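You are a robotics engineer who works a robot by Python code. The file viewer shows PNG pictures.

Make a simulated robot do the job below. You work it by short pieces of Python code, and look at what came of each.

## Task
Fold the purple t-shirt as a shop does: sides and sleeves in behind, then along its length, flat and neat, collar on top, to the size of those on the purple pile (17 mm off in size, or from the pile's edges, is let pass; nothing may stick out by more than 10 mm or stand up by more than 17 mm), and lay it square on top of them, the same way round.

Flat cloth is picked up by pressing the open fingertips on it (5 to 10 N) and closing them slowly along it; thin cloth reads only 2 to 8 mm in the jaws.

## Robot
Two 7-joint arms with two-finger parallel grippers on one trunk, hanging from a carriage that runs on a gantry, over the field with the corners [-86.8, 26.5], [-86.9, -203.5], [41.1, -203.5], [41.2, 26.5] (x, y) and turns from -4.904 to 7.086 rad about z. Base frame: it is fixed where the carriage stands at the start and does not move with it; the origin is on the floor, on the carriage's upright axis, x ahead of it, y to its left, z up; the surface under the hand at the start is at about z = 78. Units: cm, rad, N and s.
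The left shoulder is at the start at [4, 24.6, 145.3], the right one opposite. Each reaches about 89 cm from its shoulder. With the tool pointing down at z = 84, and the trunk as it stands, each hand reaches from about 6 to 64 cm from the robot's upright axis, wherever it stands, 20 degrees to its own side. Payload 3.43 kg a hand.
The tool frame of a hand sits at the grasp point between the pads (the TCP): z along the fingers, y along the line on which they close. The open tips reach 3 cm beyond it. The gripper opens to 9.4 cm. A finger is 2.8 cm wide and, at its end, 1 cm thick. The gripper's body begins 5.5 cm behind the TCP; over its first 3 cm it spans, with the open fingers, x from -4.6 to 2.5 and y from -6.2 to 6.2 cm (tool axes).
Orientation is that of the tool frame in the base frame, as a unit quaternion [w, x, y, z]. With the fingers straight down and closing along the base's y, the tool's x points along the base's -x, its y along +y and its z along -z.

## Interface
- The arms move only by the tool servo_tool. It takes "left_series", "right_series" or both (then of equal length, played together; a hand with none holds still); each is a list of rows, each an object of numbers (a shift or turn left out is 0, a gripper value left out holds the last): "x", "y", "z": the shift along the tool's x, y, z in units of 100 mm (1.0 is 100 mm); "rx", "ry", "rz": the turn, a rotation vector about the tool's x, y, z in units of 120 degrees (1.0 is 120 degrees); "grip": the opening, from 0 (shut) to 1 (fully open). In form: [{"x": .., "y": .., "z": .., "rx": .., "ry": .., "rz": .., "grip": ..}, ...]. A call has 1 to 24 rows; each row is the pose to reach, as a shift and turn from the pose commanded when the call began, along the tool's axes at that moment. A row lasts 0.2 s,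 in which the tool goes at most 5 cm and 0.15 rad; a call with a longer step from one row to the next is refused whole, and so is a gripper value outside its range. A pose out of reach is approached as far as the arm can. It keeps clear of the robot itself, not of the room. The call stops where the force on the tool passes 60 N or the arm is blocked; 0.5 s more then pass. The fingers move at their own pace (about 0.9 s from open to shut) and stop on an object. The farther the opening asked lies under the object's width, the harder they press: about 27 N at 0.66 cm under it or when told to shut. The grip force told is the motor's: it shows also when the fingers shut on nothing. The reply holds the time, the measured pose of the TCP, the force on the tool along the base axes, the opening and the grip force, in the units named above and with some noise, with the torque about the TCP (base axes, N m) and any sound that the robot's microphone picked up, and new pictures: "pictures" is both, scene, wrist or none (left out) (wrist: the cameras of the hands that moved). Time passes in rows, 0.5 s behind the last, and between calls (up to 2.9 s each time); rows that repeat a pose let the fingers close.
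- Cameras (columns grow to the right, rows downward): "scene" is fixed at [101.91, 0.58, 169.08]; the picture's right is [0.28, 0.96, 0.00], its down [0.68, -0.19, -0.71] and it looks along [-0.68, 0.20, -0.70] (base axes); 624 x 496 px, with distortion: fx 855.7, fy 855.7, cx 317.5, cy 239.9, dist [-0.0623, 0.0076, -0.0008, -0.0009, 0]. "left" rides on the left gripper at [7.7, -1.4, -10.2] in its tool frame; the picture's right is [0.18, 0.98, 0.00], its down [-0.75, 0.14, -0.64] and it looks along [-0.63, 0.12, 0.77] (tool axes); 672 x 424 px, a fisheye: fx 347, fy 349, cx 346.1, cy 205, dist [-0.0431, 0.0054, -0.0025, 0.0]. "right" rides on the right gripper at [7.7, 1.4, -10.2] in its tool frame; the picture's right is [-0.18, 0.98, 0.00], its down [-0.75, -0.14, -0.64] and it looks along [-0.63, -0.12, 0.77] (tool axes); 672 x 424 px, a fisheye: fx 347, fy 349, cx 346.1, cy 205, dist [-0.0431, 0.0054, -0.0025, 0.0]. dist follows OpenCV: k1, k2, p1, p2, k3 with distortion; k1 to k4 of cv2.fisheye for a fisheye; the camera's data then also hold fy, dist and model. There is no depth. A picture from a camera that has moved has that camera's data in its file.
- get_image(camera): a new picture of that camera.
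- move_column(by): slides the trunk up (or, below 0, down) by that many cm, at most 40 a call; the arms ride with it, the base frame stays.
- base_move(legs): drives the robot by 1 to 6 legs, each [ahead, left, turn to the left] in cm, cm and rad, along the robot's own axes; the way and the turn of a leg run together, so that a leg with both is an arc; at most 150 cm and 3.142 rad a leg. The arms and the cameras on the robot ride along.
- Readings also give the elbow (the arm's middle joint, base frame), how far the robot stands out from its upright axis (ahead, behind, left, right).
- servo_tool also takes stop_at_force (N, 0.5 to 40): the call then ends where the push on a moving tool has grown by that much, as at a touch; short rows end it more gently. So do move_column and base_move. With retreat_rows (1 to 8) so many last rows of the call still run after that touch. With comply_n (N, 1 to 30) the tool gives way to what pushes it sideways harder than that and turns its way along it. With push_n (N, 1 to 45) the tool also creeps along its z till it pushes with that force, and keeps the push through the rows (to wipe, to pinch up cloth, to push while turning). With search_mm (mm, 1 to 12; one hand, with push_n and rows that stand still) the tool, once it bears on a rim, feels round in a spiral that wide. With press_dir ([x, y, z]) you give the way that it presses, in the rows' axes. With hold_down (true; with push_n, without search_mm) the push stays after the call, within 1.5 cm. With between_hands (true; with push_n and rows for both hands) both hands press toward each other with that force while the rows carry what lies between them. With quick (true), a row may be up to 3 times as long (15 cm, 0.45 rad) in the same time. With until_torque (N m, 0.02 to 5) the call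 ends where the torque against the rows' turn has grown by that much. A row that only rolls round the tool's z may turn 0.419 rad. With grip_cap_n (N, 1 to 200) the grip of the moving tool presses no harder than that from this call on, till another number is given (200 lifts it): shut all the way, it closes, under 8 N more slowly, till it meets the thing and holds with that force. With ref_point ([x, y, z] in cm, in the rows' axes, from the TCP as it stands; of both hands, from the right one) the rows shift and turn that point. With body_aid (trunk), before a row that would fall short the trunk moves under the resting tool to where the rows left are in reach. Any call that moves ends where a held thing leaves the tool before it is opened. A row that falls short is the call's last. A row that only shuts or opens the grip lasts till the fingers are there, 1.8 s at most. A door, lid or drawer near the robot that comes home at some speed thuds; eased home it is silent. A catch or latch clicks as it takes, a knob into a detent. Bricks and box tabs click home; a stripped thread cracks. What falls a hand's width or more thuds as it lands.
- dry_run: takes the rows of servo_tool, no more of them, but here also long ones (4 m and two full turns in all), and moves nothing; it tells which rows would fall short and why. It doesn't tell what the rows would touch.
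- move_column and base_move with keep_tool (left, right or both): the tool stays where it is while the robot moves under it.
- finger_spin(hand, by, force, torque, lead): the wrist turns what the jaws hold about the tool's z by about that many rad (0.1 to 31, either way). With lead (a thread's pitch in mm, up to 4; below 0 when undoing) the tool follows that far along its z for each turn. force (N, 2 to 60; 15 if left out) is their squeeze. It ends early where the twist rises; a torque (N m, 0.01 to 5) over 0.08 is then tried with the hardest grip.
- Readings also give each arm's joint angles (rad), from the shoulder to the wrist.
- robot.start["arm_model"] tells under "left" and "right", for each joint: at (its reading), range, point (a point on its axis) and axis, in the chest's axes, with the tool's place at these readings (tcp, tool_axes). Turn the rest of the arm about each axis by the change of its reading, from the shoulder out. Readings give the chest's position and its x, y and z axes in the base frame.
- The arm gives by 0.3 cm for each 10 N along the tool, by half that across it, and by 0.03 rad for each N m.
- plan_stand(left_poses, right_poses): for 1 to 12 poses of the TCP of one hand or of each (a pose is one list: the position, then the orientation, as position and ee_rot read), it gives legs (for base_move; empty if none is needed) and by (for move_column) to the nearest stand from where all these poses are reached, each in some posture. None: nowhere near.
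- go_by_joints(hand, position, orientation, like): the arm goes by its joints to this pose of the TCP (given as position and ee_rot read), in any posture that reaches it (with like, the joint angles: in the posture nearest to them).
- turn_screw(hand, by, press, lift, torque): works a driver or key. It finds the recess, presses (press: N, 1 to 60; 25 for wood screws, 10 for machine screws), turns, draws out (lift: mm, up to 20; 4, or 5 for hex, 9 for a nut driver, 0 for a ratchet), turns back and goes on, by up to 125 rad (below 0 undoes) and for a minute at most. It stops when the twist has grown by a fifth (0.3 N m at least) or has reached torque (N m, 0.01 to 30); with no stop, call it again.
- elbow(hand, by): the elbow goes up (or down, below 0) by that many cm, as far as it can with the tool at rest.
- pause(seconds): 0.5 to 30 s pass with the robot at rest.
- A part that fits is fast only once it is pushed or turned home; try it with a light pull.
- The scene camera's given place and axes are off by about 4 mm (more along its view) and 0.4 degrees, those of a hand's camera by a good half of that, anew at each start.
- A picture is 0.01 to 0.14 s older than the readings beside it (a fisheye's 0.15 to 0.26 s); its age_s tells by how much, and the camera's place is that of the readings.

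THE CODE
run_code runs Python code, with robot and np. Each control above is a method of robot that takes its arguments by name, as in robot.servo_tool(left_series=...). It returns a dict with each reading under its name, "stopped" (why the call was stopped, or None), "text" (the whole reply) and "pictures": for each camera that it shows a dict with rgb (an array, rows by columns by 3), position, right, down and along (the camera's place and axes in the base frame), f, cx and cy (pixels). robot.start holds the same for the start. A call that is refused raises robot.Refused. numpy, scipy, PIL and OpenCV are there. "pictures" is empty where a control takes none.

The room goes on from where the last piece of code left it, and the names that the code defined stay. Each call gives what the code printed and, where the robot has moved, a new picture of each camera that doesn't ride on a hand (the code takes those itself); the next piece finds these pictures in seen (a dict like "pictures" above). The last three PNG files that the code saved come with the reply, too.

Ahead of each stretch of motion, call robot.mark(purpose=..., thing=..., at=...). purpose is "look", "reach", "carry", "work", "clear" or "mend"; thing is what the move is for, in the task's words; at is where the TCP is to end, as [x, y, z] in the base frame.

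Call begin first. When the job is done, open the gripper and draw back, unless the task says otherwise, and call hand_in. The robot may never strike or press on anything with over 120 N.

Request:
begin()

```text
The code runs in /workdir/runs/start0.
t: 0.0
left_position: [23.61, 31.34, 99.3]
left_ee_rot: [0.001, 0.0, 1.0, 0.0]
left_ft_force: [0.0, 0.0, 0.0]
left_moment: [0.0, 0.0, 0.0]
left_gripper_width: 9.4
left_finger_force: 0.2
left_joint angles: [-0.565, -0.012, 0.134, 2.307, 0.344, -1.754, -0.459]
left_elbow: [-11.5, 24.61, 115.0]
right_position: [38.92, 4.68, 101.86]
right_ee_rot: [0.0, 0.0, 1.0, 0.0]
right_ft_force: [0.0, 0.0, 0.0]
right_moment: [0.0, 0.0, 0.0]
right_gripper_width: 9.4
right_finger_force: 0.1
right_joint angles: [0.187, -0.113, -0.74, 1.665, 0.141, -1.881, 0.611]
right_elbow: [12.5, -18.7, 112.91]
trunk travel left (down, up): [-76.6, 1.5]
robot x, y, heading: [0.16, 0.04, 0.004]
stands out: [44.0, 18.0, 38.0, 31.0]
chest position: [0.0, -0.0, 145.31]
chest axes: [[1.0, 0.0, 0.0], [0.0, 1.0, 0.0], [0.0, 0.0, 1.0]]
at 0 s; pictures: scene
```

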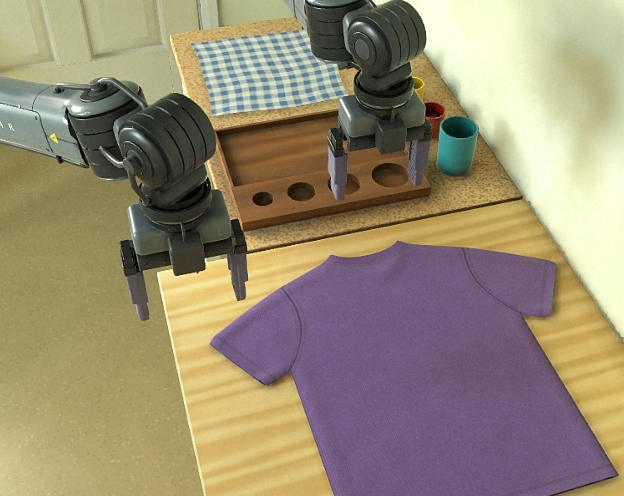

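```python
import numpy as np, cv2, pprint
from PIL import Image
s=robot.start
for k,v in s.items():
    if k not in('pictures',): print(k, v)
for c in ['scene','left','right']:
    r=robot.get_image(camera=c)
    p=r['pictures'][c]
    print(c,{k:v for k,v in p.items() if k!='rgb'})
    Image.fromarray(p['rgb']).resize((p['rgb'].shape[1]*2,p['rgb'].shape[0]*2),Image.LANCZOS).save(f'{c}0.png')
    globals()['P0_'+c]=p
```

```text
stopped None
text t: 0.0
left_position: [23.61, 31.34, 99.3]
left_ee_rot: [0.001, 0.0, 1.0, 0.0]
left_ft_force: [0.0, 0.0, 0.0]
left_moment: [0.0, 0.0, 0.0]
left_gripper_width: 9.4
left_finger_force: 0.2
left_joint angles: [-0.565, -0.012, 0.134, 2.307, 0.344, -1.754, -0.459]
left_elbow: [-11.5, 24.61, 115.0]
right_position: [38.92, 4.68, 101.86]
right_ee_rot: [0.0, 0.0, 1.0, 0.0]
right_ft_force: [0.0, 0.0, 0.0]
right_moment: [0.0, 0.0, 0.0]
right_gripper_width: 9.4
right_finger_force: 0.1
right_joint angles: [0.187, -0.113, -0.74, 1.665, 0.141, -1.881, 0.611]
right_elbow: [12.5, -18.7, 112.91]
trunk travel left (down, up): [-76.6, 1.5]
robot x, y, heading: [0.16, 0.04, 0.004]
stands out: [44.0, 18.0, 38.0, 31.0]
chest position: [0.0, -0.0, 145.31]
chest axes: [[1.0, 0.0, 0.0], [0.0, 1.0, 0.0], [0.0, 0.0, 1.0]]
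t 0.0
left_position [23.61, 31.34, 99.3]
left_ee_rot [0.001, 0.0, 1.0, 0.0]
left_ft_force [0.0, 0.0, 0.0]
left_moment [0.0, 0.0, 0.0]
left_gripper_width 9.4
left_finger_force 0.2
left_joint angles [-0.565, -0.012, 0.134, 2.307, 0.344, -1.754, -0.459]
left_elbow [-11.5, 24.61, 115.0]
right_position [38.92, 4.68, 101.86]
right_ee_rot [0.0, 0.0, 1.0, 0.0]
right_ft_force [0.0, 0.0, 0.0]
right_moment [0.0, 0.0, 0.0]
right_gripper_width 9.4
right_finger_force 0.1
right_joint angles [0.187, -0.113, -0.74, 1.665, 0.141, -1.881, 0.611]
right_elbow [12.5, -18.7, 112.91]
trunk travel left (down, up) [-76.6, 1.5]
robot x, y, heading [0.16, 0.04, 0.004]
stands out [44.0, 18.0, 38.0, 31.0]
chest position [0.0, -0.0, 145.31]
chest axes [[1.0, 0.0, 0.0], [0.0, 1.0, 0.0], [0.0, 0.0, 1.0]]
arm_model {'left': {'at': [-0.56531, -0.01152, 0.13439, 2.3075, 0.3447, -1.7544, -0.45955], 'range': [[-1.15192, 2.96706], [-0.40143, 2.56563], [-2.56563, 2.56563], [0.03491, 2.51327], [-1.46608, 1.46608], [-2.00713, 2.00713], [-3.00197, 3.00197]], 'point': [[4.0, 17.32, 0.0], [4.0, 24.62, 0.0], [-1.44, 24.5, -8.58], [-11.53, 24.65, -30.27], [16.7, 27.93, -28.44], [23.58, 31.33, -27.01], [23.59, 31.33, -32.51]], 'axis': [[0.0, -1.0, 0.0], [0.8445, 0.0, -0.5356], [0.5356, 0.0115, 0.8444], [0.1192, -0.9909, -0.0621], [-0.1649, -0.0814, 0.9829], [0.443, -0.8965, 0.0001], [-0.0013, -0.0006, 1.0]], 'slides': [False, False, False, False, False, False, False], 'tcp': [23.61, 31.34, -46.01], 'tool_axes': [[-1.0, 0.0006, -0.0013], [0.0006, 1.0, 0.0006], [0.0013, 0.0006, -1.0]]}, 'right': {'at': [0.1864, -0.1131, -0.73932, 1.66487, 0.14137, -1.88112, 0.61052], 'range': [[-1.15192, 2.96706], [-0.40143, 2.56563], [-2.56563, 2.56563], [0.03491, 2.51327], [-1.46608, 1.46608], [-2.00713, 2.00713], [-3.00197, 3.00197]],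 'point': [[4.0, -17.32, 0.0], [4.0, -24.62, 0.0], [5.87, -23.47, -9.92], [12.46, -18.7, -32.42], [32.82, 0.41, -26.83], [38.92, 4.68, -24.45], [38.92, 4.68, -29.95]], 'axis': [[0.0, -1.0, 0.0], [-0.9827, 0.0, -0.1853], [0.1841, 0.1129, -0.9764], [0.6776, -0.7342, 0.0429], [0.2502, 0.1753, -0.9522], [0.5734, -0.8193, -0.0002], [0.0, 0.0002, -1.0]], 'slides': [False, False, False, False, False, False, False], 'tcp': [38.92, 4.68, -43.45], 'tool_axes': [[-1.0, -0.0001, 0.0], [-0.0001, 1.0, 0.0002], [0.0, 0.0002, -1.0]]}}
scene {'position': array([101.91,   0.58, 169.08]), 'right': array([0.2756, 0.9613, 0.    ]), 'down': array([ 0.6753, -0.1936, -0.7117]), 'along': array([-0.6841,  0.1961, -0.7025]), 'f': 855.7, 'cx': 317.5, 'cy': 239.9, 'fy': 855.7, 'dist': array([-0.0623,  0.0076, -0.0008, -0.0009,  0.    ]), 'model': 'radial', 'age_s': 0.095}
left {'position': array([ 15.81,  29.88, 109.52]), 'right': array([-1.843e-01,  9.829e-01,  2.000e-04]), 'down': array([0.7524, 0.141 , 0.6435]), 'along': array([ 0.6324,  0.1188, -0.7655]), 'f': 347.0, 'cx': 346.1, 'cy': 205.0, 'fy': 349.0, 'dist': array([-0.0431,  0.0054, -0.0025,  0.    ]), 'model': 'fisheye', 'age_s': 0.223}
right {'position': array([ 31.27,   6.13, 112.12]), 'right': array([1.833e-01, 9.830e-01, 4.000e-04]), 'down': array([ 0.7535, -0.1407,  0.6422]), 'along': array([ 0.6314, -0.1174, -0.7665]), 'f': 347.0, 'cx': 346.1, 'cy': 205.0, 'fy': 349.0, 'dist': array([-0.0431,  0.0054, -0.0025,  0.    ]), 'model': 'fisheye', 'age_s': 0.212}
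at 0 s; pictures: scene0.png, left0.png, right0.png
```

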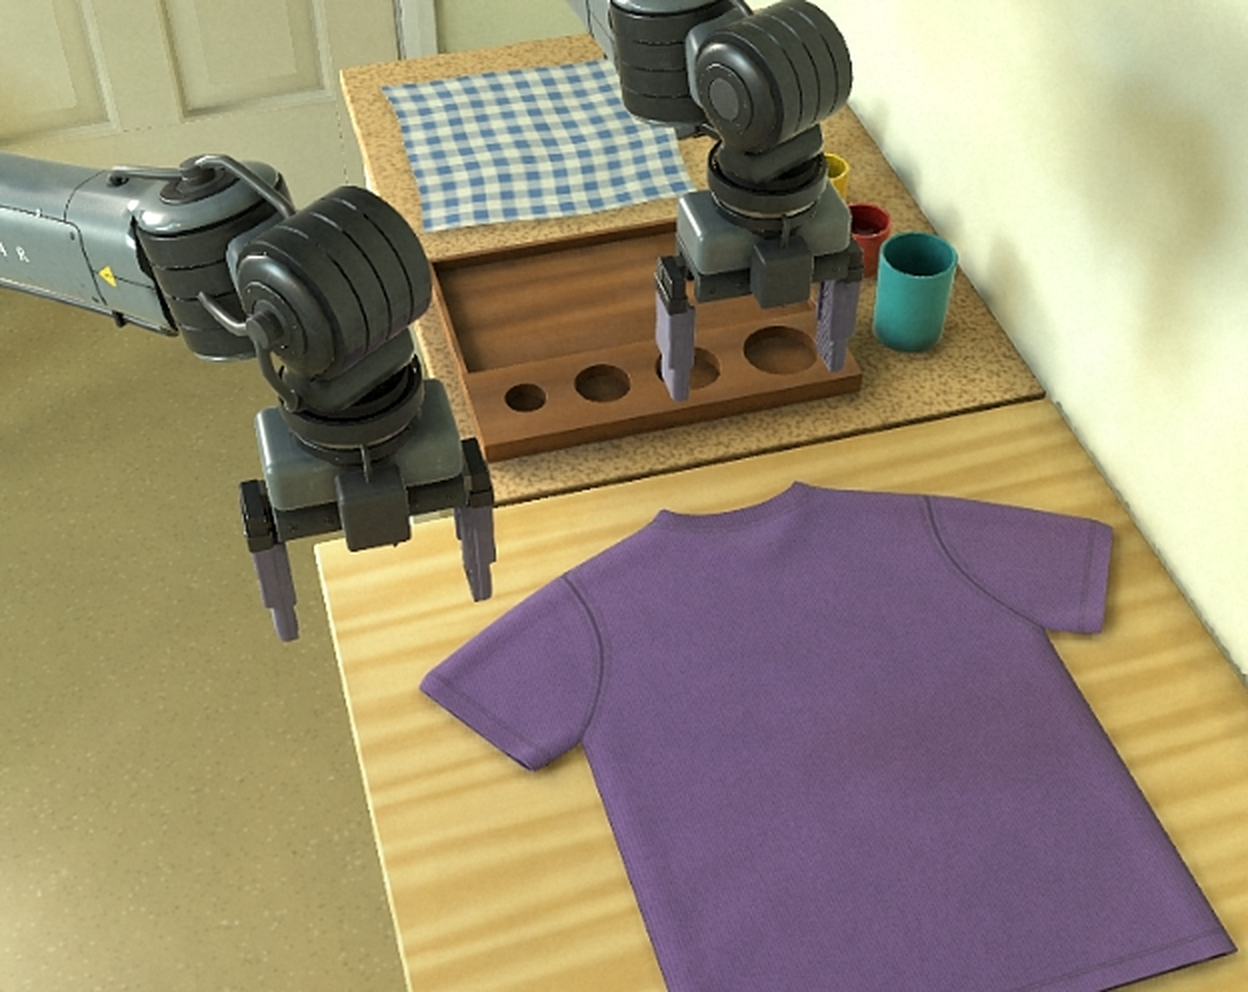

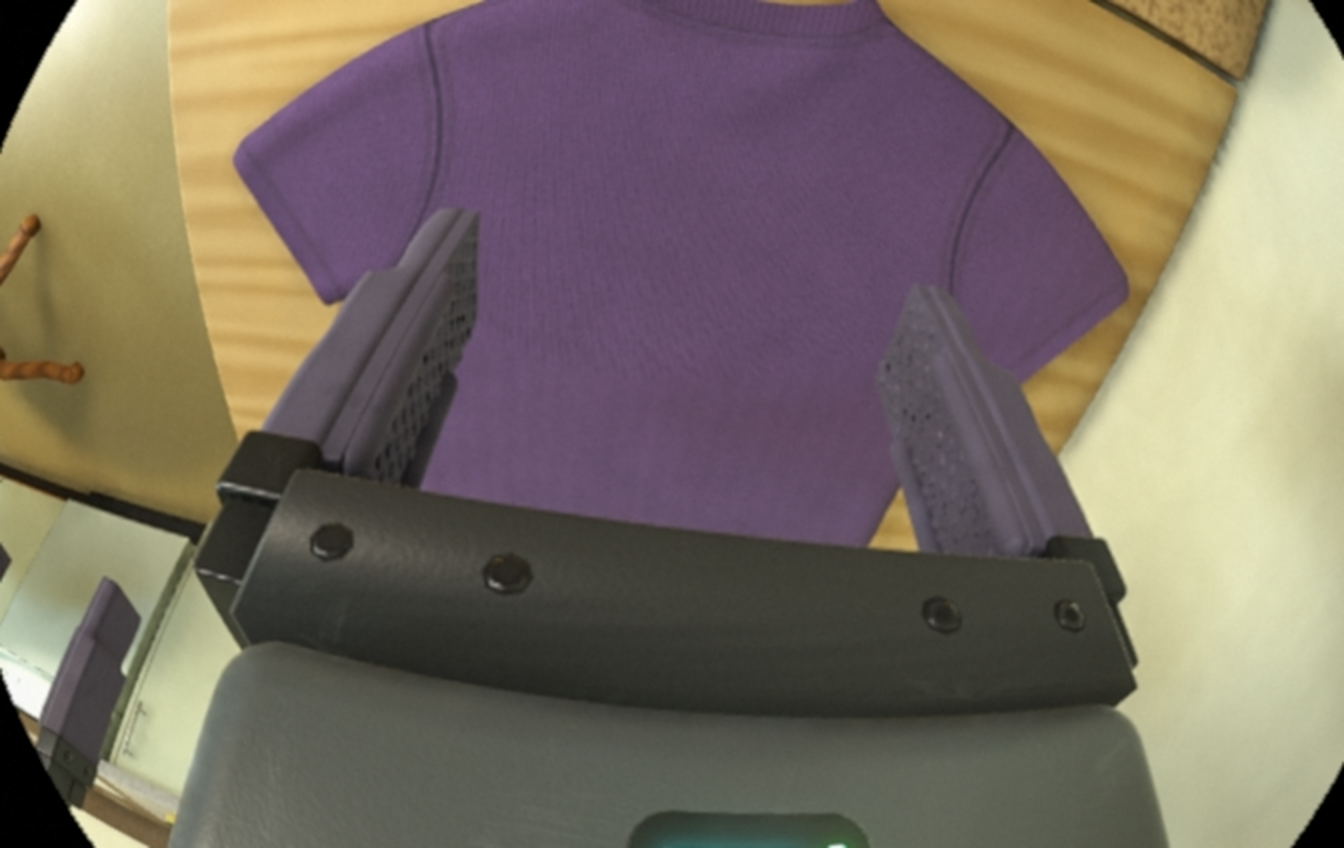

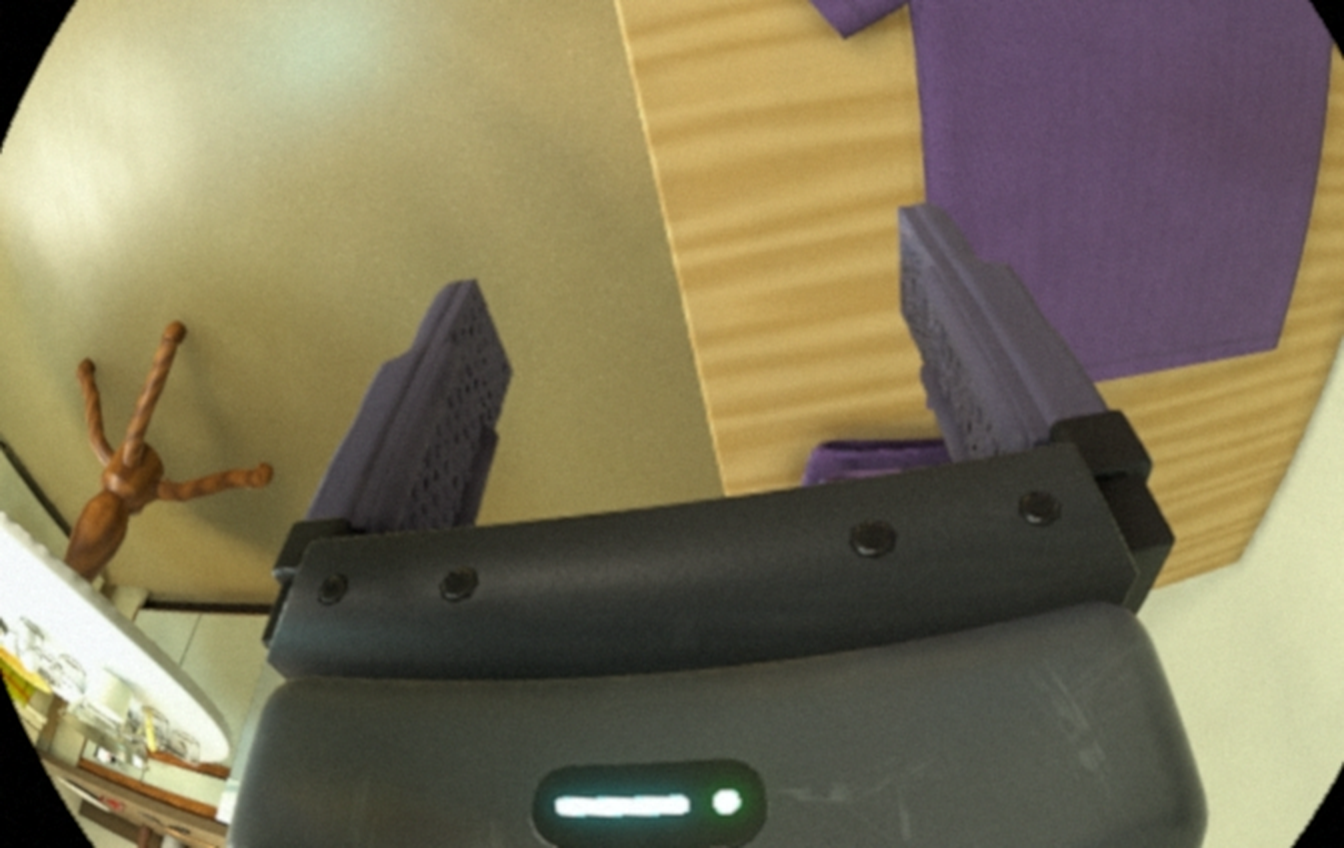

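```python
from scipy.spatial.transform import Rotation as Rot
from PIL import ImageDraw
def proj(p,X):
    X=np.asarray(X,float); d=X-p['position']
    x=d@p['right']; y=d@p['down']; z=d@p['along']
    k=p['dist']
    if p['model']=='fisheye':
        r=np.hypot(x,y); th=np.arctan2(r,z)
        td=th*(1+k[0]*th**2+k[1]*th**4+k[2]*th**6+k[3]*th**8)
        s=td/np.maximum(r,1e-9)
        u=x*s; v=y*s
        bad=th>1.35
    else:
        a=x/z;b=y/z;r2=a*a+b*b
        f=1+k[0]*r2+k[1]*r2**2+k[4]*r2**3
        u=a*f+2*k[2]*a*b+k[3]*(r2+2*a*a); v=b*f+k[2]*(r2+2*b*b)+2*k[3]*a*b
        bad=(z<=0)|(r2>1)
    U=np.stack([u*p['f']+p['cx'],v*p['fy']+p['cy']],-1)
    U[bad]=-1000
    return U
def ray(p,uv):
    uv=np.asarray(uv,float).reshape(-1,1,2)
    K=np.array([[p['f'],0,p['cx']],[0,p['fy'],p['cy']],[0,0,1]])
    if p['model']=='fisheye':
        m=(uv[:,0]-[p['cx'],p['cy']])/[p['f'],p['fy']]
        td=np.linalg.norm(m,axis=1); th=td.copy(); k=p['dist']
        for _ in range(30): th=td/(1+k[0]*th**2+k[1]*th**4+k[2]*th**6+k[3]*th**8)
        n=np.c_[m/np.maximum(td,1e-9)[:,None]*np.sin(th)[:,None],np.cos(th)]
    else:
        n=cv2.undistortPoints(uv,K,np.asarray(p['dist']))[:,0]; n=np.c_[n,np.ones(len(n))]
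    d=n@np.array([p['right'],p['down'],p['along']])
    return d/np.linalg.norm(d,axis=1)[:,None]
def back(p,uv,z=78):
    d=ray(p,uv); t=(z-p['position'][2])/d[:,2]
    return p['position']+d*t[:,None]
def ortho(p,xr,yr,z=78,s=10,grid=5,name=None):
    # picture: columns = +x, rows = -y (seen from above)
    xs=np.arange(xr[0],xr[1],1/s); ys=np.arange(yr[1],yr[0],-1/s)
    XX,YY=np.meshgrid(xs,ys)
    U=proj(p,np.stack([XX,YY,np.full_like(XX,z)],-1)).astype(np.float32)
    im=cv2.remap(p['rgb'],U[...,0],U[...,1],cv2.INTER_CUBIC)
    raw=im.copy()
    if grid:
        ov=im.copy()
        for x in np.arange(np.ceil(xr[0]/grid)*grid,xr[1],grid):
            c=int(round((x-xr[0])*s)); cv2.line(ov,(c,0),(c,im.shape[0]),(255,255,255),1)
        for y in np.arange(np.ceil(yr[0]/grid)*grid,yr[1],grid):
            c=int(round((yr[1]-y)*s)); cv2.line(ov,(0,c),(im.shape[1],c),(255,255,255),1)
        im=cv2.addWeighted(ov,0.3,im,0.7,0)
        for x in np.arange(np.ceil(xr[0]/grid)*grid,xr[1],grid):
            c=int(round((x-xr[0])*s)); cv2.putText(im,f'{x:g}',(c+2,12),0,0.4,(0,255,255),1)
        for y in np.arange(np.ceil(yr[0]/grid)*grid,yr[1],grid):
            c=int(round((yr[1]-y)*s)); cv2.putText(im,f'{y:g}',(2,c-2),0,0.4,(0,255,255),1)
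    if name: Image.fromarray(im).save(name)
    return raw
for c in ['scene','left','right']:
    ortho(globals()['P0_'+c],(-5,115),(-5,70),name=f'o_{c}.png')
```

```text
at 0 s; pictures: o_scene.png, o_left.png, o_right.png
```

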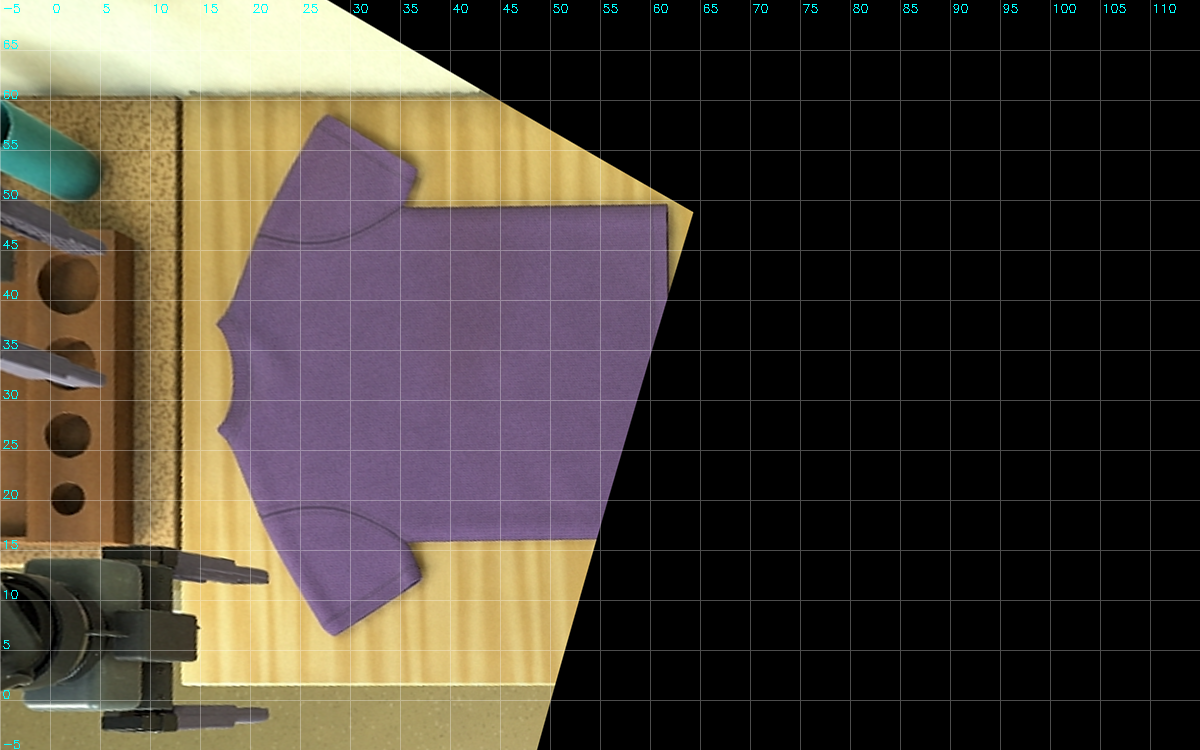

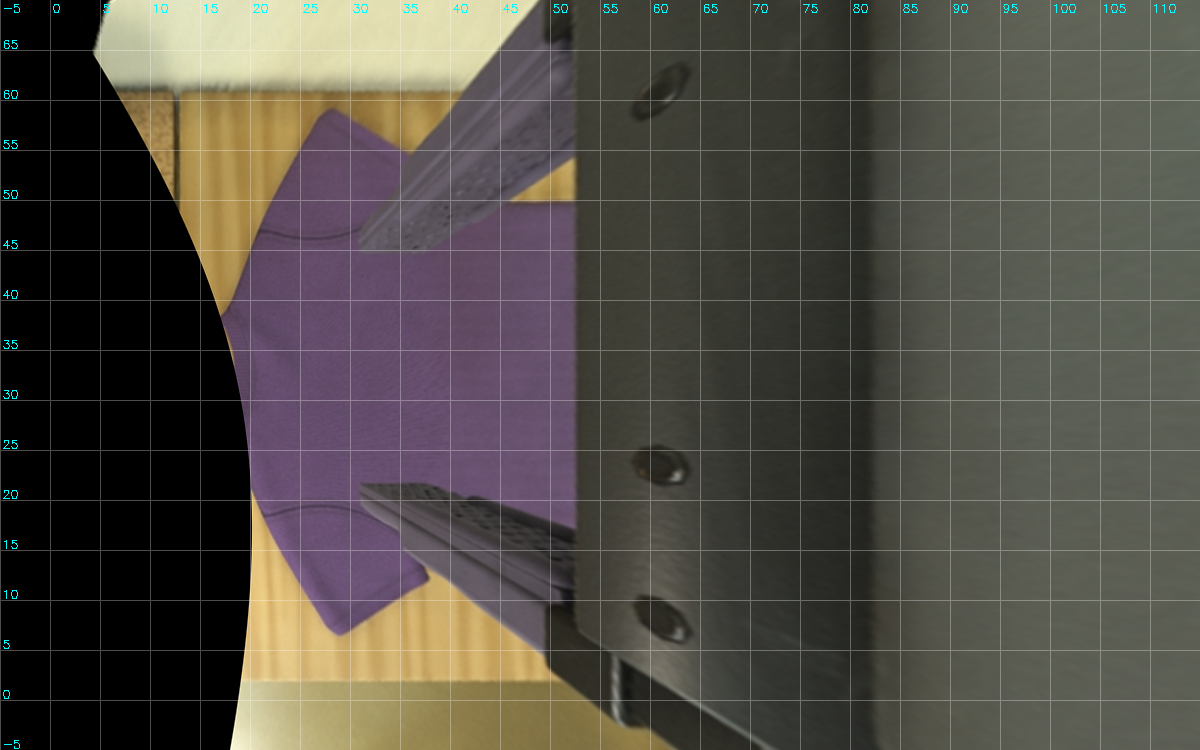

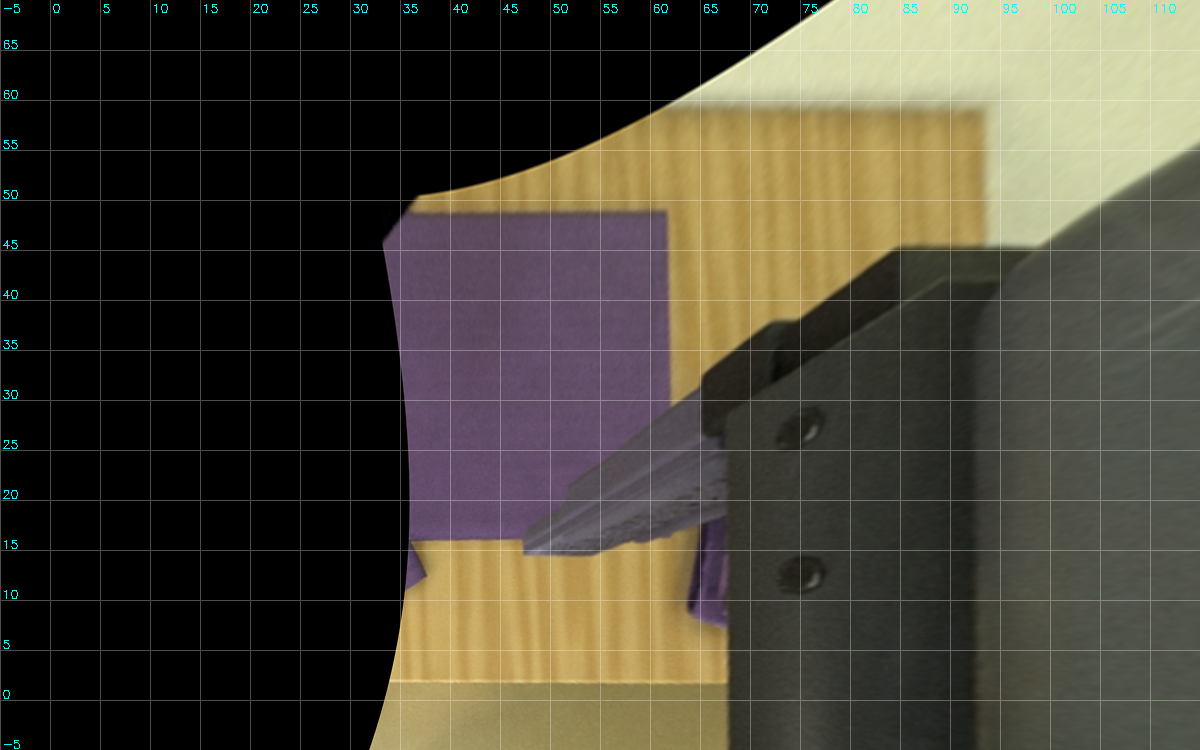

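```python
from scipy.optimize import least_squares
AM=robot.start['arm_model']
def fk(hand,q,full=False):
    m=AM[hand]; R=np.eye(3); t=np.zeros(3); pts=[]
    for i in range(7):
        a=np.array(m['axis'][i]); a=a/np.linalg.norm(a); p=np.array(m['point'][i])
        pts.append(R@p+t)
        Ri=Rot.from_rotvec(a*(q[i]-m['at'][i])).as_matrix()
        t=t+R@(p-Ri@p); R=R@Ri
    P=R@np.array(m['tcp'])+t; A=R@np.array(m['tool_axes']).T
    return (P,A,np.array(pts)) if full else (P,A)
def Rz(a): return Rot.from_euler('z',a,degrees=True).as_matrix()
def Rx(a): return Rot.from_euler('x',a,degrees=True).as_matrix()
def Ry(a): return Rot.from_euler('y',a,degrees=True).as_matrix()
R0=np.diag([-1.,1,-1])
def ori(yaw,tx=0,ty=0): return Rx(tx)@Ry(ty)@Rz(yaw)@R0   # tx>0: fingers point toward +y
def q2R(q): return Rot.from_quat([q[1],q[2],q[3],q[0]]).as_matrix()
def R2q(R):
    q=Rot.from_matrix(R).as_quat(); return [q[3],q[0],q[1],q[2]]
def ik(hand,P,R,stand,q0=None,w=0.3):
    x,y,h,zc=stand; Rc=Rz(h); Pc=Rc.T@(np.array(P)-[x,y,zc]); Rr=Rc.T@R
    m=AM[hand]; lo,hi=np.array(m['range']).T
    q0=np.array(m['at'] if q0 is None else q0)
    def f(q):
        p,A=fk(hand,q)
        return np.r_[(p-Pc)*3,Rot.from_matrix(A@Rr.T).as_rotvec()*100,(q-q0)*w]
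    r=least_squares(f,np.clip(q0,lo+.03,hi-.03),bounds=(lo+.02,hi-.02))
    p,A,pts=fk(hand,r.x,True)
    return r.x,np.linalg.norm(p-Pc),np.degrees(np.linalg.norm(Rot.from_matrix(A@Rr.T).as_rotvec())),pts@Rc.T+[x,y,zc]
np.set_printoptions(precision=2,suppress=True,linewidth=160)
for stand in [(40,-5,90,145.3),(40,-8,90,137)]:
    print(stand)
    for hand,P,R in [('left',(29,8,81),ori(0)),('left',(29,24,97),ori(0)),('left',(29,39,81),ori(0,-45)),('left',(29,55,81),ori(0,20)),('left',(29,27,81),ori(0,45)),
                     ('right',(60,17,81),ori(180)),('right',(60,31,81),ori(180,-45)),('right',(60,48,81),ori(180)),('right',(60,34,81),ori(180,45)),('right',(75,10,105),ori(90))]:
        q,e,a,pts=ik(hand,P,R,stand); print(hand,P,q,round(e,2),round(a,1),pts[3])
print(robot.plan_stand(left_poses=[[29,8,81]+R2q(ori(90)),[29,53,81]+R2q(ori(90))],right_poses=[[60,17,81]+R2q(ori(90)),[60,48,81]+R2q(ori(90))])['text'])
```

```text
(40, -5, 90, 145.3)
left (29, 8, 81) [-0.46  0.39 -0.8   1.81  0.23 -1.21 -0.92] 0.0 0.0 [  4.46 -13.4  115.56]
left (29, 24, 97) [-0.3   0.09 -0.4   2.08 -0.19 -1.77 -0.98] 0.0 0.0 [ 13.47  -8.41 112.15]
left (29, 39, 81) [ 0.72 -0.18 -0.01  0.18  0.   -1.62 -1.39] 3.58 3.5 [ 21.55  23.23 122.22]
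left (29, 55, 81) [ 0.57 -0.09 -0.41  0.52 -0.01 -0.76 -1.14] 0.0 0.0 [ 19.76  19.43 118.45]
left (29, 27, 81) [-0.36  0.17 -0.7   1.5   0.6  -0.36 -1.34] 0.0 0.0 [ 11.53 -10.71 112.92]
right (60, 17, 81) [-0.12  0.64 -0.76  1.73 -0.77 -1.04  0.03] 0.0 0.0 [ 83.25  -2.08 116.85]
right (60, 31, 81) [ 0.46 -0.04  0.1   0.53 -0.51 -1.8  -1.07] 0.0 0.0 [ 63.57  16.7  116.26]
right (60, 48, 81) [ 0.55  0.13 -0.42  0.65 -0.67 -1.03 -0.68] 0.0 0.0 [ 67.89  19.19 118.11]
right (60, 34, 81) [ 0.34  0.66 -1.6   1.46  0.63 -0.71 -0.42] 0.0 0.0 [ 82.81   8.46 118.15]
right (75, 10, 105) [-0.78  0.56 -0.11  2.49  1.45 -1.89 -0.95] 1.26 0.7 [ 82.44 -18.97 122.56]
(40, -8, 90, 137)
left (29, 8, 81) [-0.44  0.45 -0.74  2.07 -0.03 -1.44 -0.7 ] 0.0 0.0 [  2.4  -15.4  107.69]
left (29, 24, 97) [-0.17  0.08 -0.45  2.19 -0.   -1.99 -1.12] 0.54 1.0 [ 13.93  -7.   103.14]
left (29, 39, 81) [ 0.83 -0.19  0.01  0.18 -0.   -1.77 -1.38] 1.3 1.3 [ 21.81  22.67 116.89]
left (29, 55, 81) [ 0.53 -0.05 -0.38  0.85 -0.05 -1.04 -1.15] 0.0 0.0 [ 18.09  15.55 109.29]
left (29, 27, 81) [-0.39  0.19 -0.67  1.78  0.66 -0.57 -1.5 ] 0.0 0.0 [ 10.85 -14.41 104.93]
right (60, 17, 81) [-0.44  0.07 -0.    1.96 -0.94 -1.49 -0.6 ] 0.0 0.0 [ 67.06 -15.52 105.08]
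right (60, 31, 81) [ 0.44 -0.07 -0.02  0.76 -0.01 -1.99 -1.49] 2.87 0.2 [ 62.25  13.26 107.78]
right (60, 48, 81) [ 0.55  0.11 -0.2   0.87 -0.86 -1.31 -0.62] 0.0 0.0 [ 67.73  16.29 109.87]
right (60, 34, 81) [ 0.33  0.78 -1.43  1.74  0.54 -0.84 -0.53] 0.0 0.0 [ 86.22   4.93 112.28]
right (75, 10, 105) [-0.41 -0.3   0.58  2.49 -0.01 -1.99 -0.64] 7.14 0.2 [ 56.35 -14.78 105.8 ]
legs: [[22.5, 22.5, 0.0], [0.0, 0.0, 0.524]]
by: -20.0
at 0 s; pictures: scene
```

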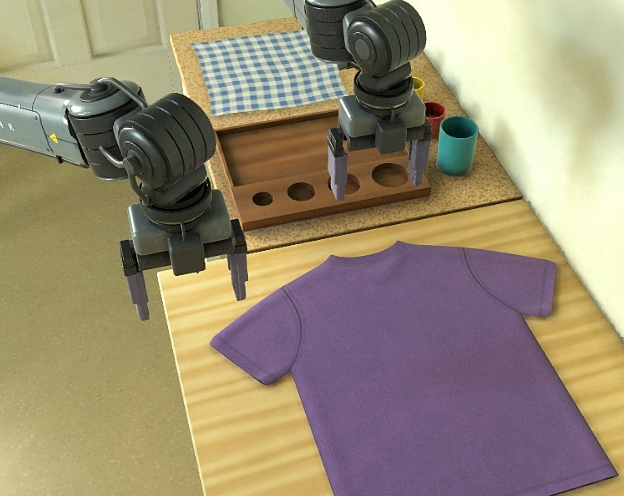

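```python
ST=dict(robot.start)
def upd(r):
    global ST
    for k,v in r.items():
        if k not in('pictures','text'): ST[k]=v
    return r
def leg_to(x,y,hdeg):
    x0,y0,h0=ST['robot x, y, heading']; th=np.radians(hdeg)-h0
    d=(Rz(-np.degrees(h0))@np.array([x-x0,y-y0,0]))[:2]
    if abs(th)>1e-3:
        M=np.array([[np.sin(th),-(1-np.cos(th))],[1-np.cos(th),np.sin(th)]])/th
        d=np.linalg.solve(M,d)
    return [float(d[0]),float(d[1]),float(th)]
def pic(c,name=None,sc=2):
    p=robot.get_image(camera=c)['pictures'][c]
    if name: Image.fromarray(p['rgb']).resize((int(p['rgb'].shape[1]*sc),int(p['rgb'].shape[0]*sc)),Image.LANCZOS).save(name)
    return p
robot.mark(purpose='look',thing='purple pile',at=[66,17.7,101.9])
r=upd(robot.base_move(legs=[leg_to(31,0,20)])); print(r['text'])
P1r=pic('right','r1.png'); P1l=pic('left','l1.png')
ortho(P1r,(55,100),(-2,40),z=81,s=22,name='o_r1.png');
```

```text
t: 2.3
left_position: [42.1, 37.12, 99.3]
left_ee_rot: [0.001, -0.171, 0.985, 0.0]
left_ft_force: [0.3, -0.4, 0.2]
left_moment: [0.15, -0.13, 0.33]
left_gripper_width: 9.4
left_finger_force: 0.0
left_joint angles: [-0.565, -0.012, 0.134, 2.307, 0.344, -1.754, -0.459]
left_elbow: [11.3, 18.9, 115.0]
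right_position: [65.51, 17.21, 101.87]
right_ee_rot: [0.0, -0.172, 0.985, 0.0]
right_ft_force: [0.5, 0.3, -0.2]
right_moment: [0.05, 0.21, 0.22]
right_gripper_width: 9.4
right_finger_force: 0.0
right_joint angles: [0.187, -0.113, -0.74, 1.665, 0.141, -1.881, 0.611]
right_elbow: [48.5, -13.7, 112.9]
trunk travel left (down, up): [-76.6, 1.5]
robot x, y, heading: [30.41, -0.6, 0.341]
stands out: [44.0, 18.0, 38.0, 31.0]
chest position: [30.48, -0.35, 145.31]
chest axes: [[0.9412, 0.3379, 0.0001], [-0.3379, 0.9412, 0.0], [0.0, 0.0, 1.0]]
at 2 s; pictures: scene, r1.png, l1.png, o_r1.png
```

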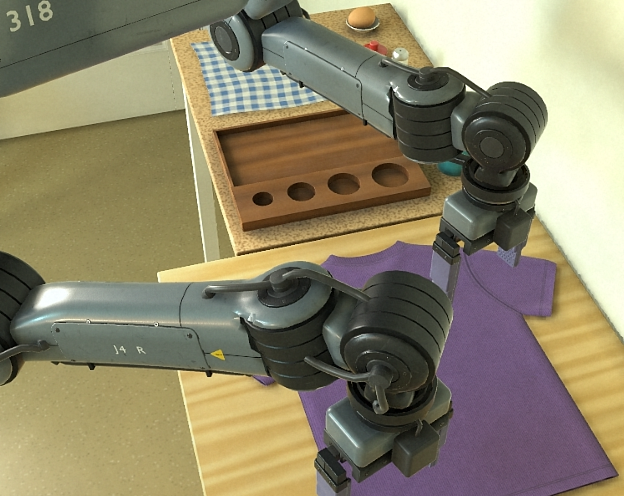

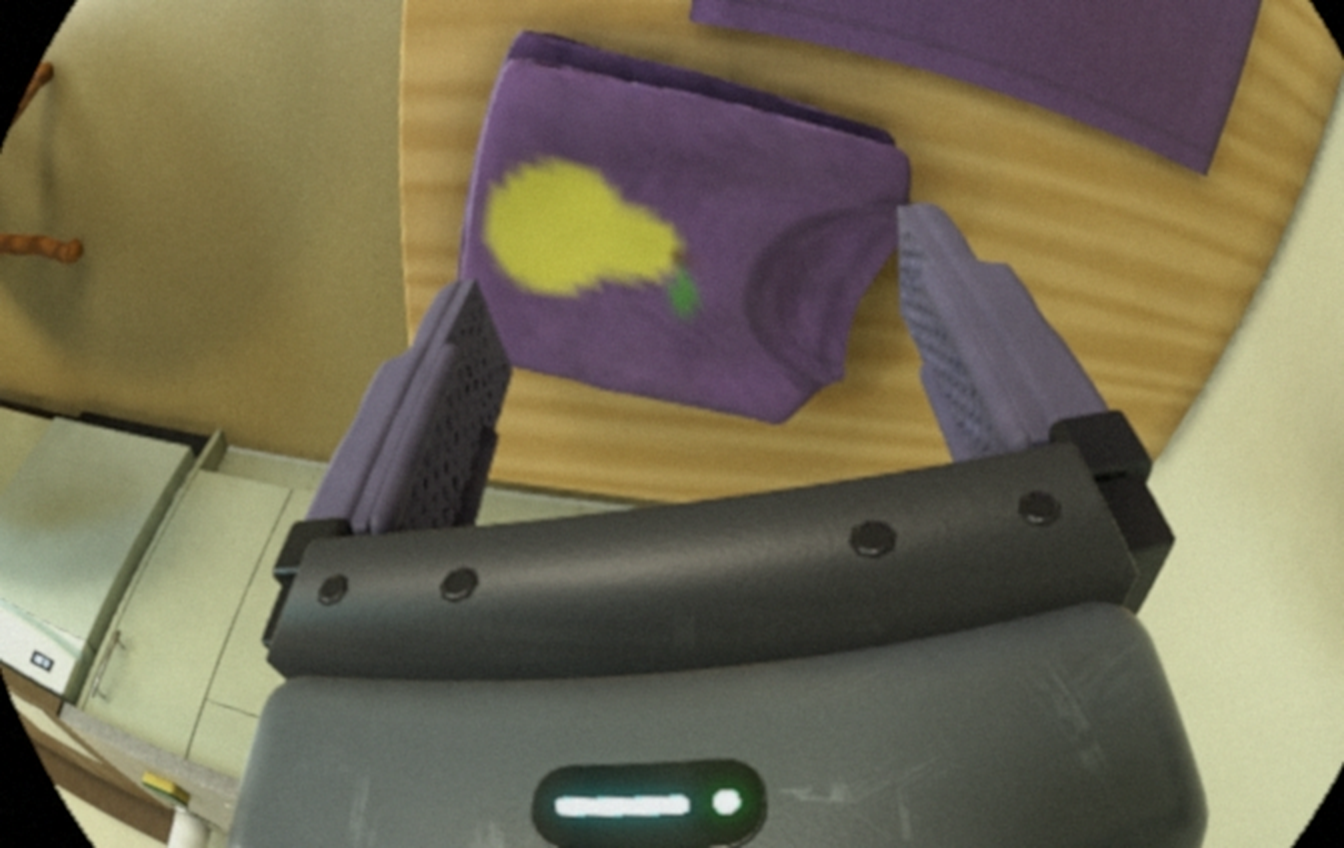

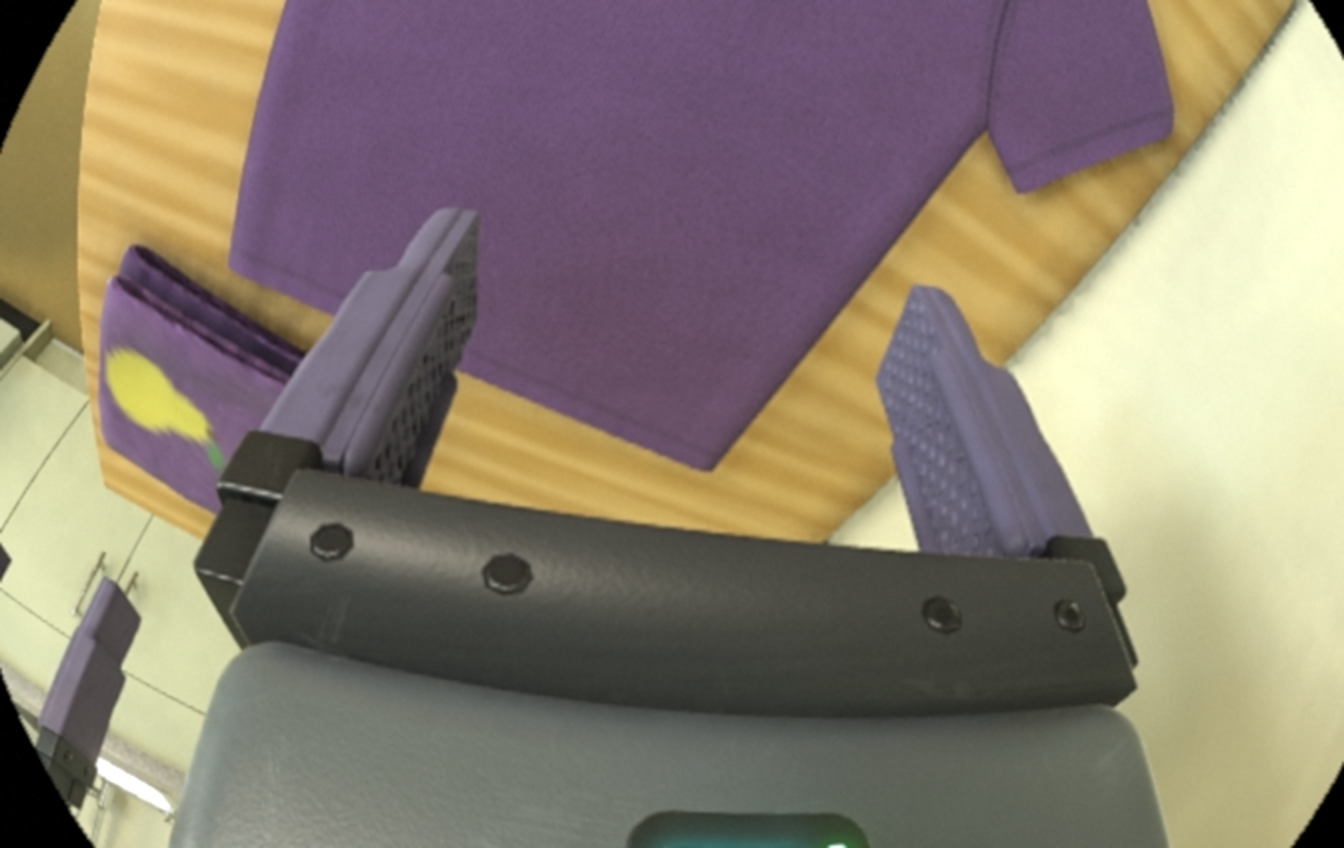

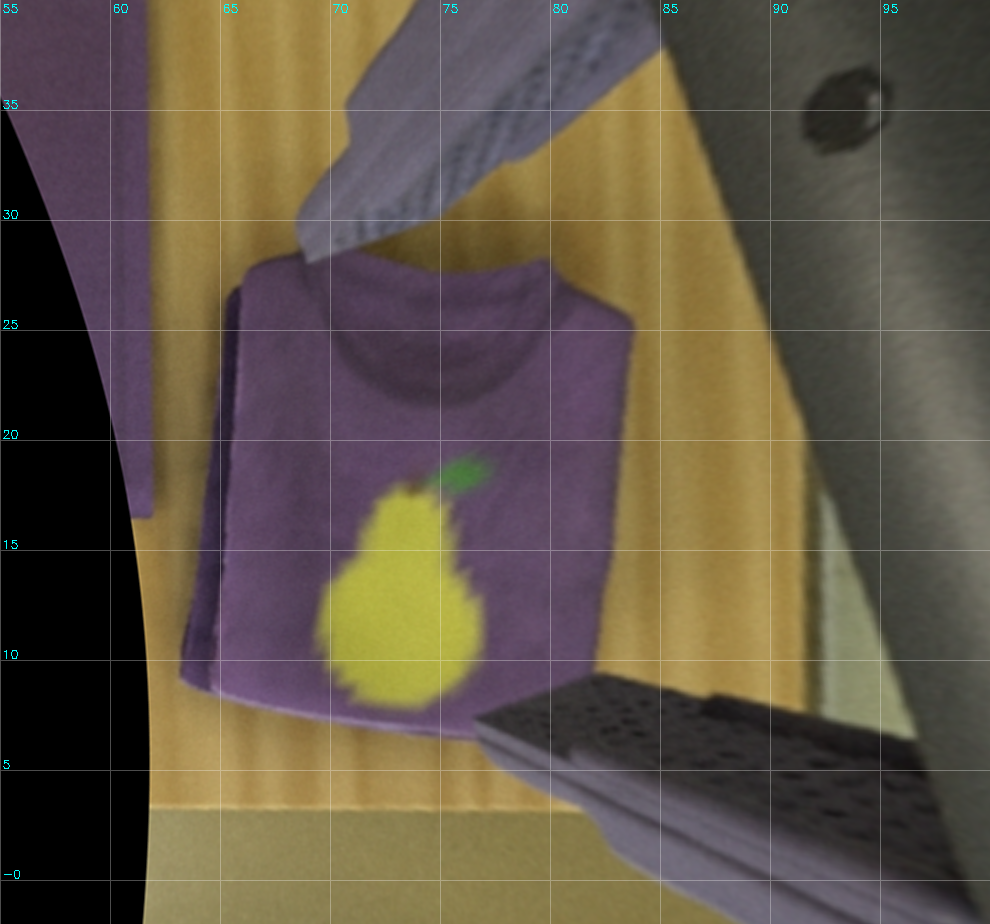

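```python
def tri(obs):
    A=np.zeros((3,3));b=np.zeros(3)
    for p,uv in obs:
        d=ray(p,[uv])[0]; M=np.eye(3)-np.outer(d,d); A+=M; b+=M@p['position']
    X=np.linalg.solve(A,b)
    res=[np.linalg.norm(np.cross(X-p['position'],ray(p,[uv])[0])) for p,uv in obs]
    return X,np.array(res)
h=lambda u,v:((u+.5)/2-.5,(v+.5)/2-.5)
print('hem near',tri([(P1r,h(692,21)),(P1l,h(229,266))]))
print('hem far',tri([(P1r,h(1208,175)),(P1l,h(711,471)),(P0_right,h(1278,347)),(P0_scene,h(1236,950))]))
print('pile corner top',tri([(P1r,h(508,58)),(P1l,h(112,279))]))
print('pile corner bot',tri([(P1r,h(523,31)),(P1l,h(132,246)),(P0_right,h(820,443))]))
print('sleeve far tip',tri([(P0_left,h(1129,288)),(P0_scene,h(1112,525)),(P1l,h(1173,132))]))
print('sleeve near tip',tri([(P0_left,h(233,158)),(P0_scene,h(420,686))]))
print('sleeve near low',tri([(P0_left,h(327,304)),(P0_scene,h(533,769)),(P0_right,h(845,38))]))
def ymask(im):
    im=im.astype(int); return (im[...,1]>120)&(im[...,0]-im[...,1]<18)&(im[...,1]-im[...,2]>60)
for z in [80,81,82,83]:
    out=[]
    for p in (P1r,P1l):
        im=ortho(p,(66,82),(5,22),z=z,s=10,grid=0); m=ymask(im); yy,xx=np.nonzero(m)
        out.append((66+xx.mean()/10,22-yy.mean()/10,m.sum()/100))
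    print(z,np.array(out).ravel())
a=ortho(P1l,(55,100),(-2,40),z=81.5,s=22,name='o_l1.png')
Image.fromarray(P1l['rgb'][100:280,20:200]).resize((1080,1080),Image.LANCZOS).save('c1.png')
ortho(P1l,(25,70),(10,62),z=78.3,s=20,name='o_l1b.png');
```

```text
hem near (array([62.3 , 16.69, 78.18]), array([0.02, 0.02]))
hem far (array([61.74, 49.75, 77.9 ]), array([0.06, 0.36, 0.25, 0.19]))
pile corner top (array([64.53,  8.84, 81.41]), array([0.14, 0.14]))
pile corner bot (array([63.55,  8.75, 78.67]), array([0.06, 0.27, 0.31]))
sleeve far tip (array([27.55, 58.86, 78.14]), array([0.08, 0.22, 0.25]))
sleeve near tip (array([28.59,  6.62, 78.29]), array([0.14, 0.14]))
sleeve near low (array([37.46, 12.36, 78.53]), array([0.12, 0.17, 0.06]))
80 [73.73 12.25 49.84 75.34 11.29 51.85]
81 [73.23 12.36 46.88 73.99 12.03 48.37]
82 [72.74 12.49 43.9  72.62 12.77 44.97]
83 [72.25 12.6  41.   71.3  13.49 41.89]
at 2 s; pictures: o_l1.png, c1.png, o_l1b.png
```

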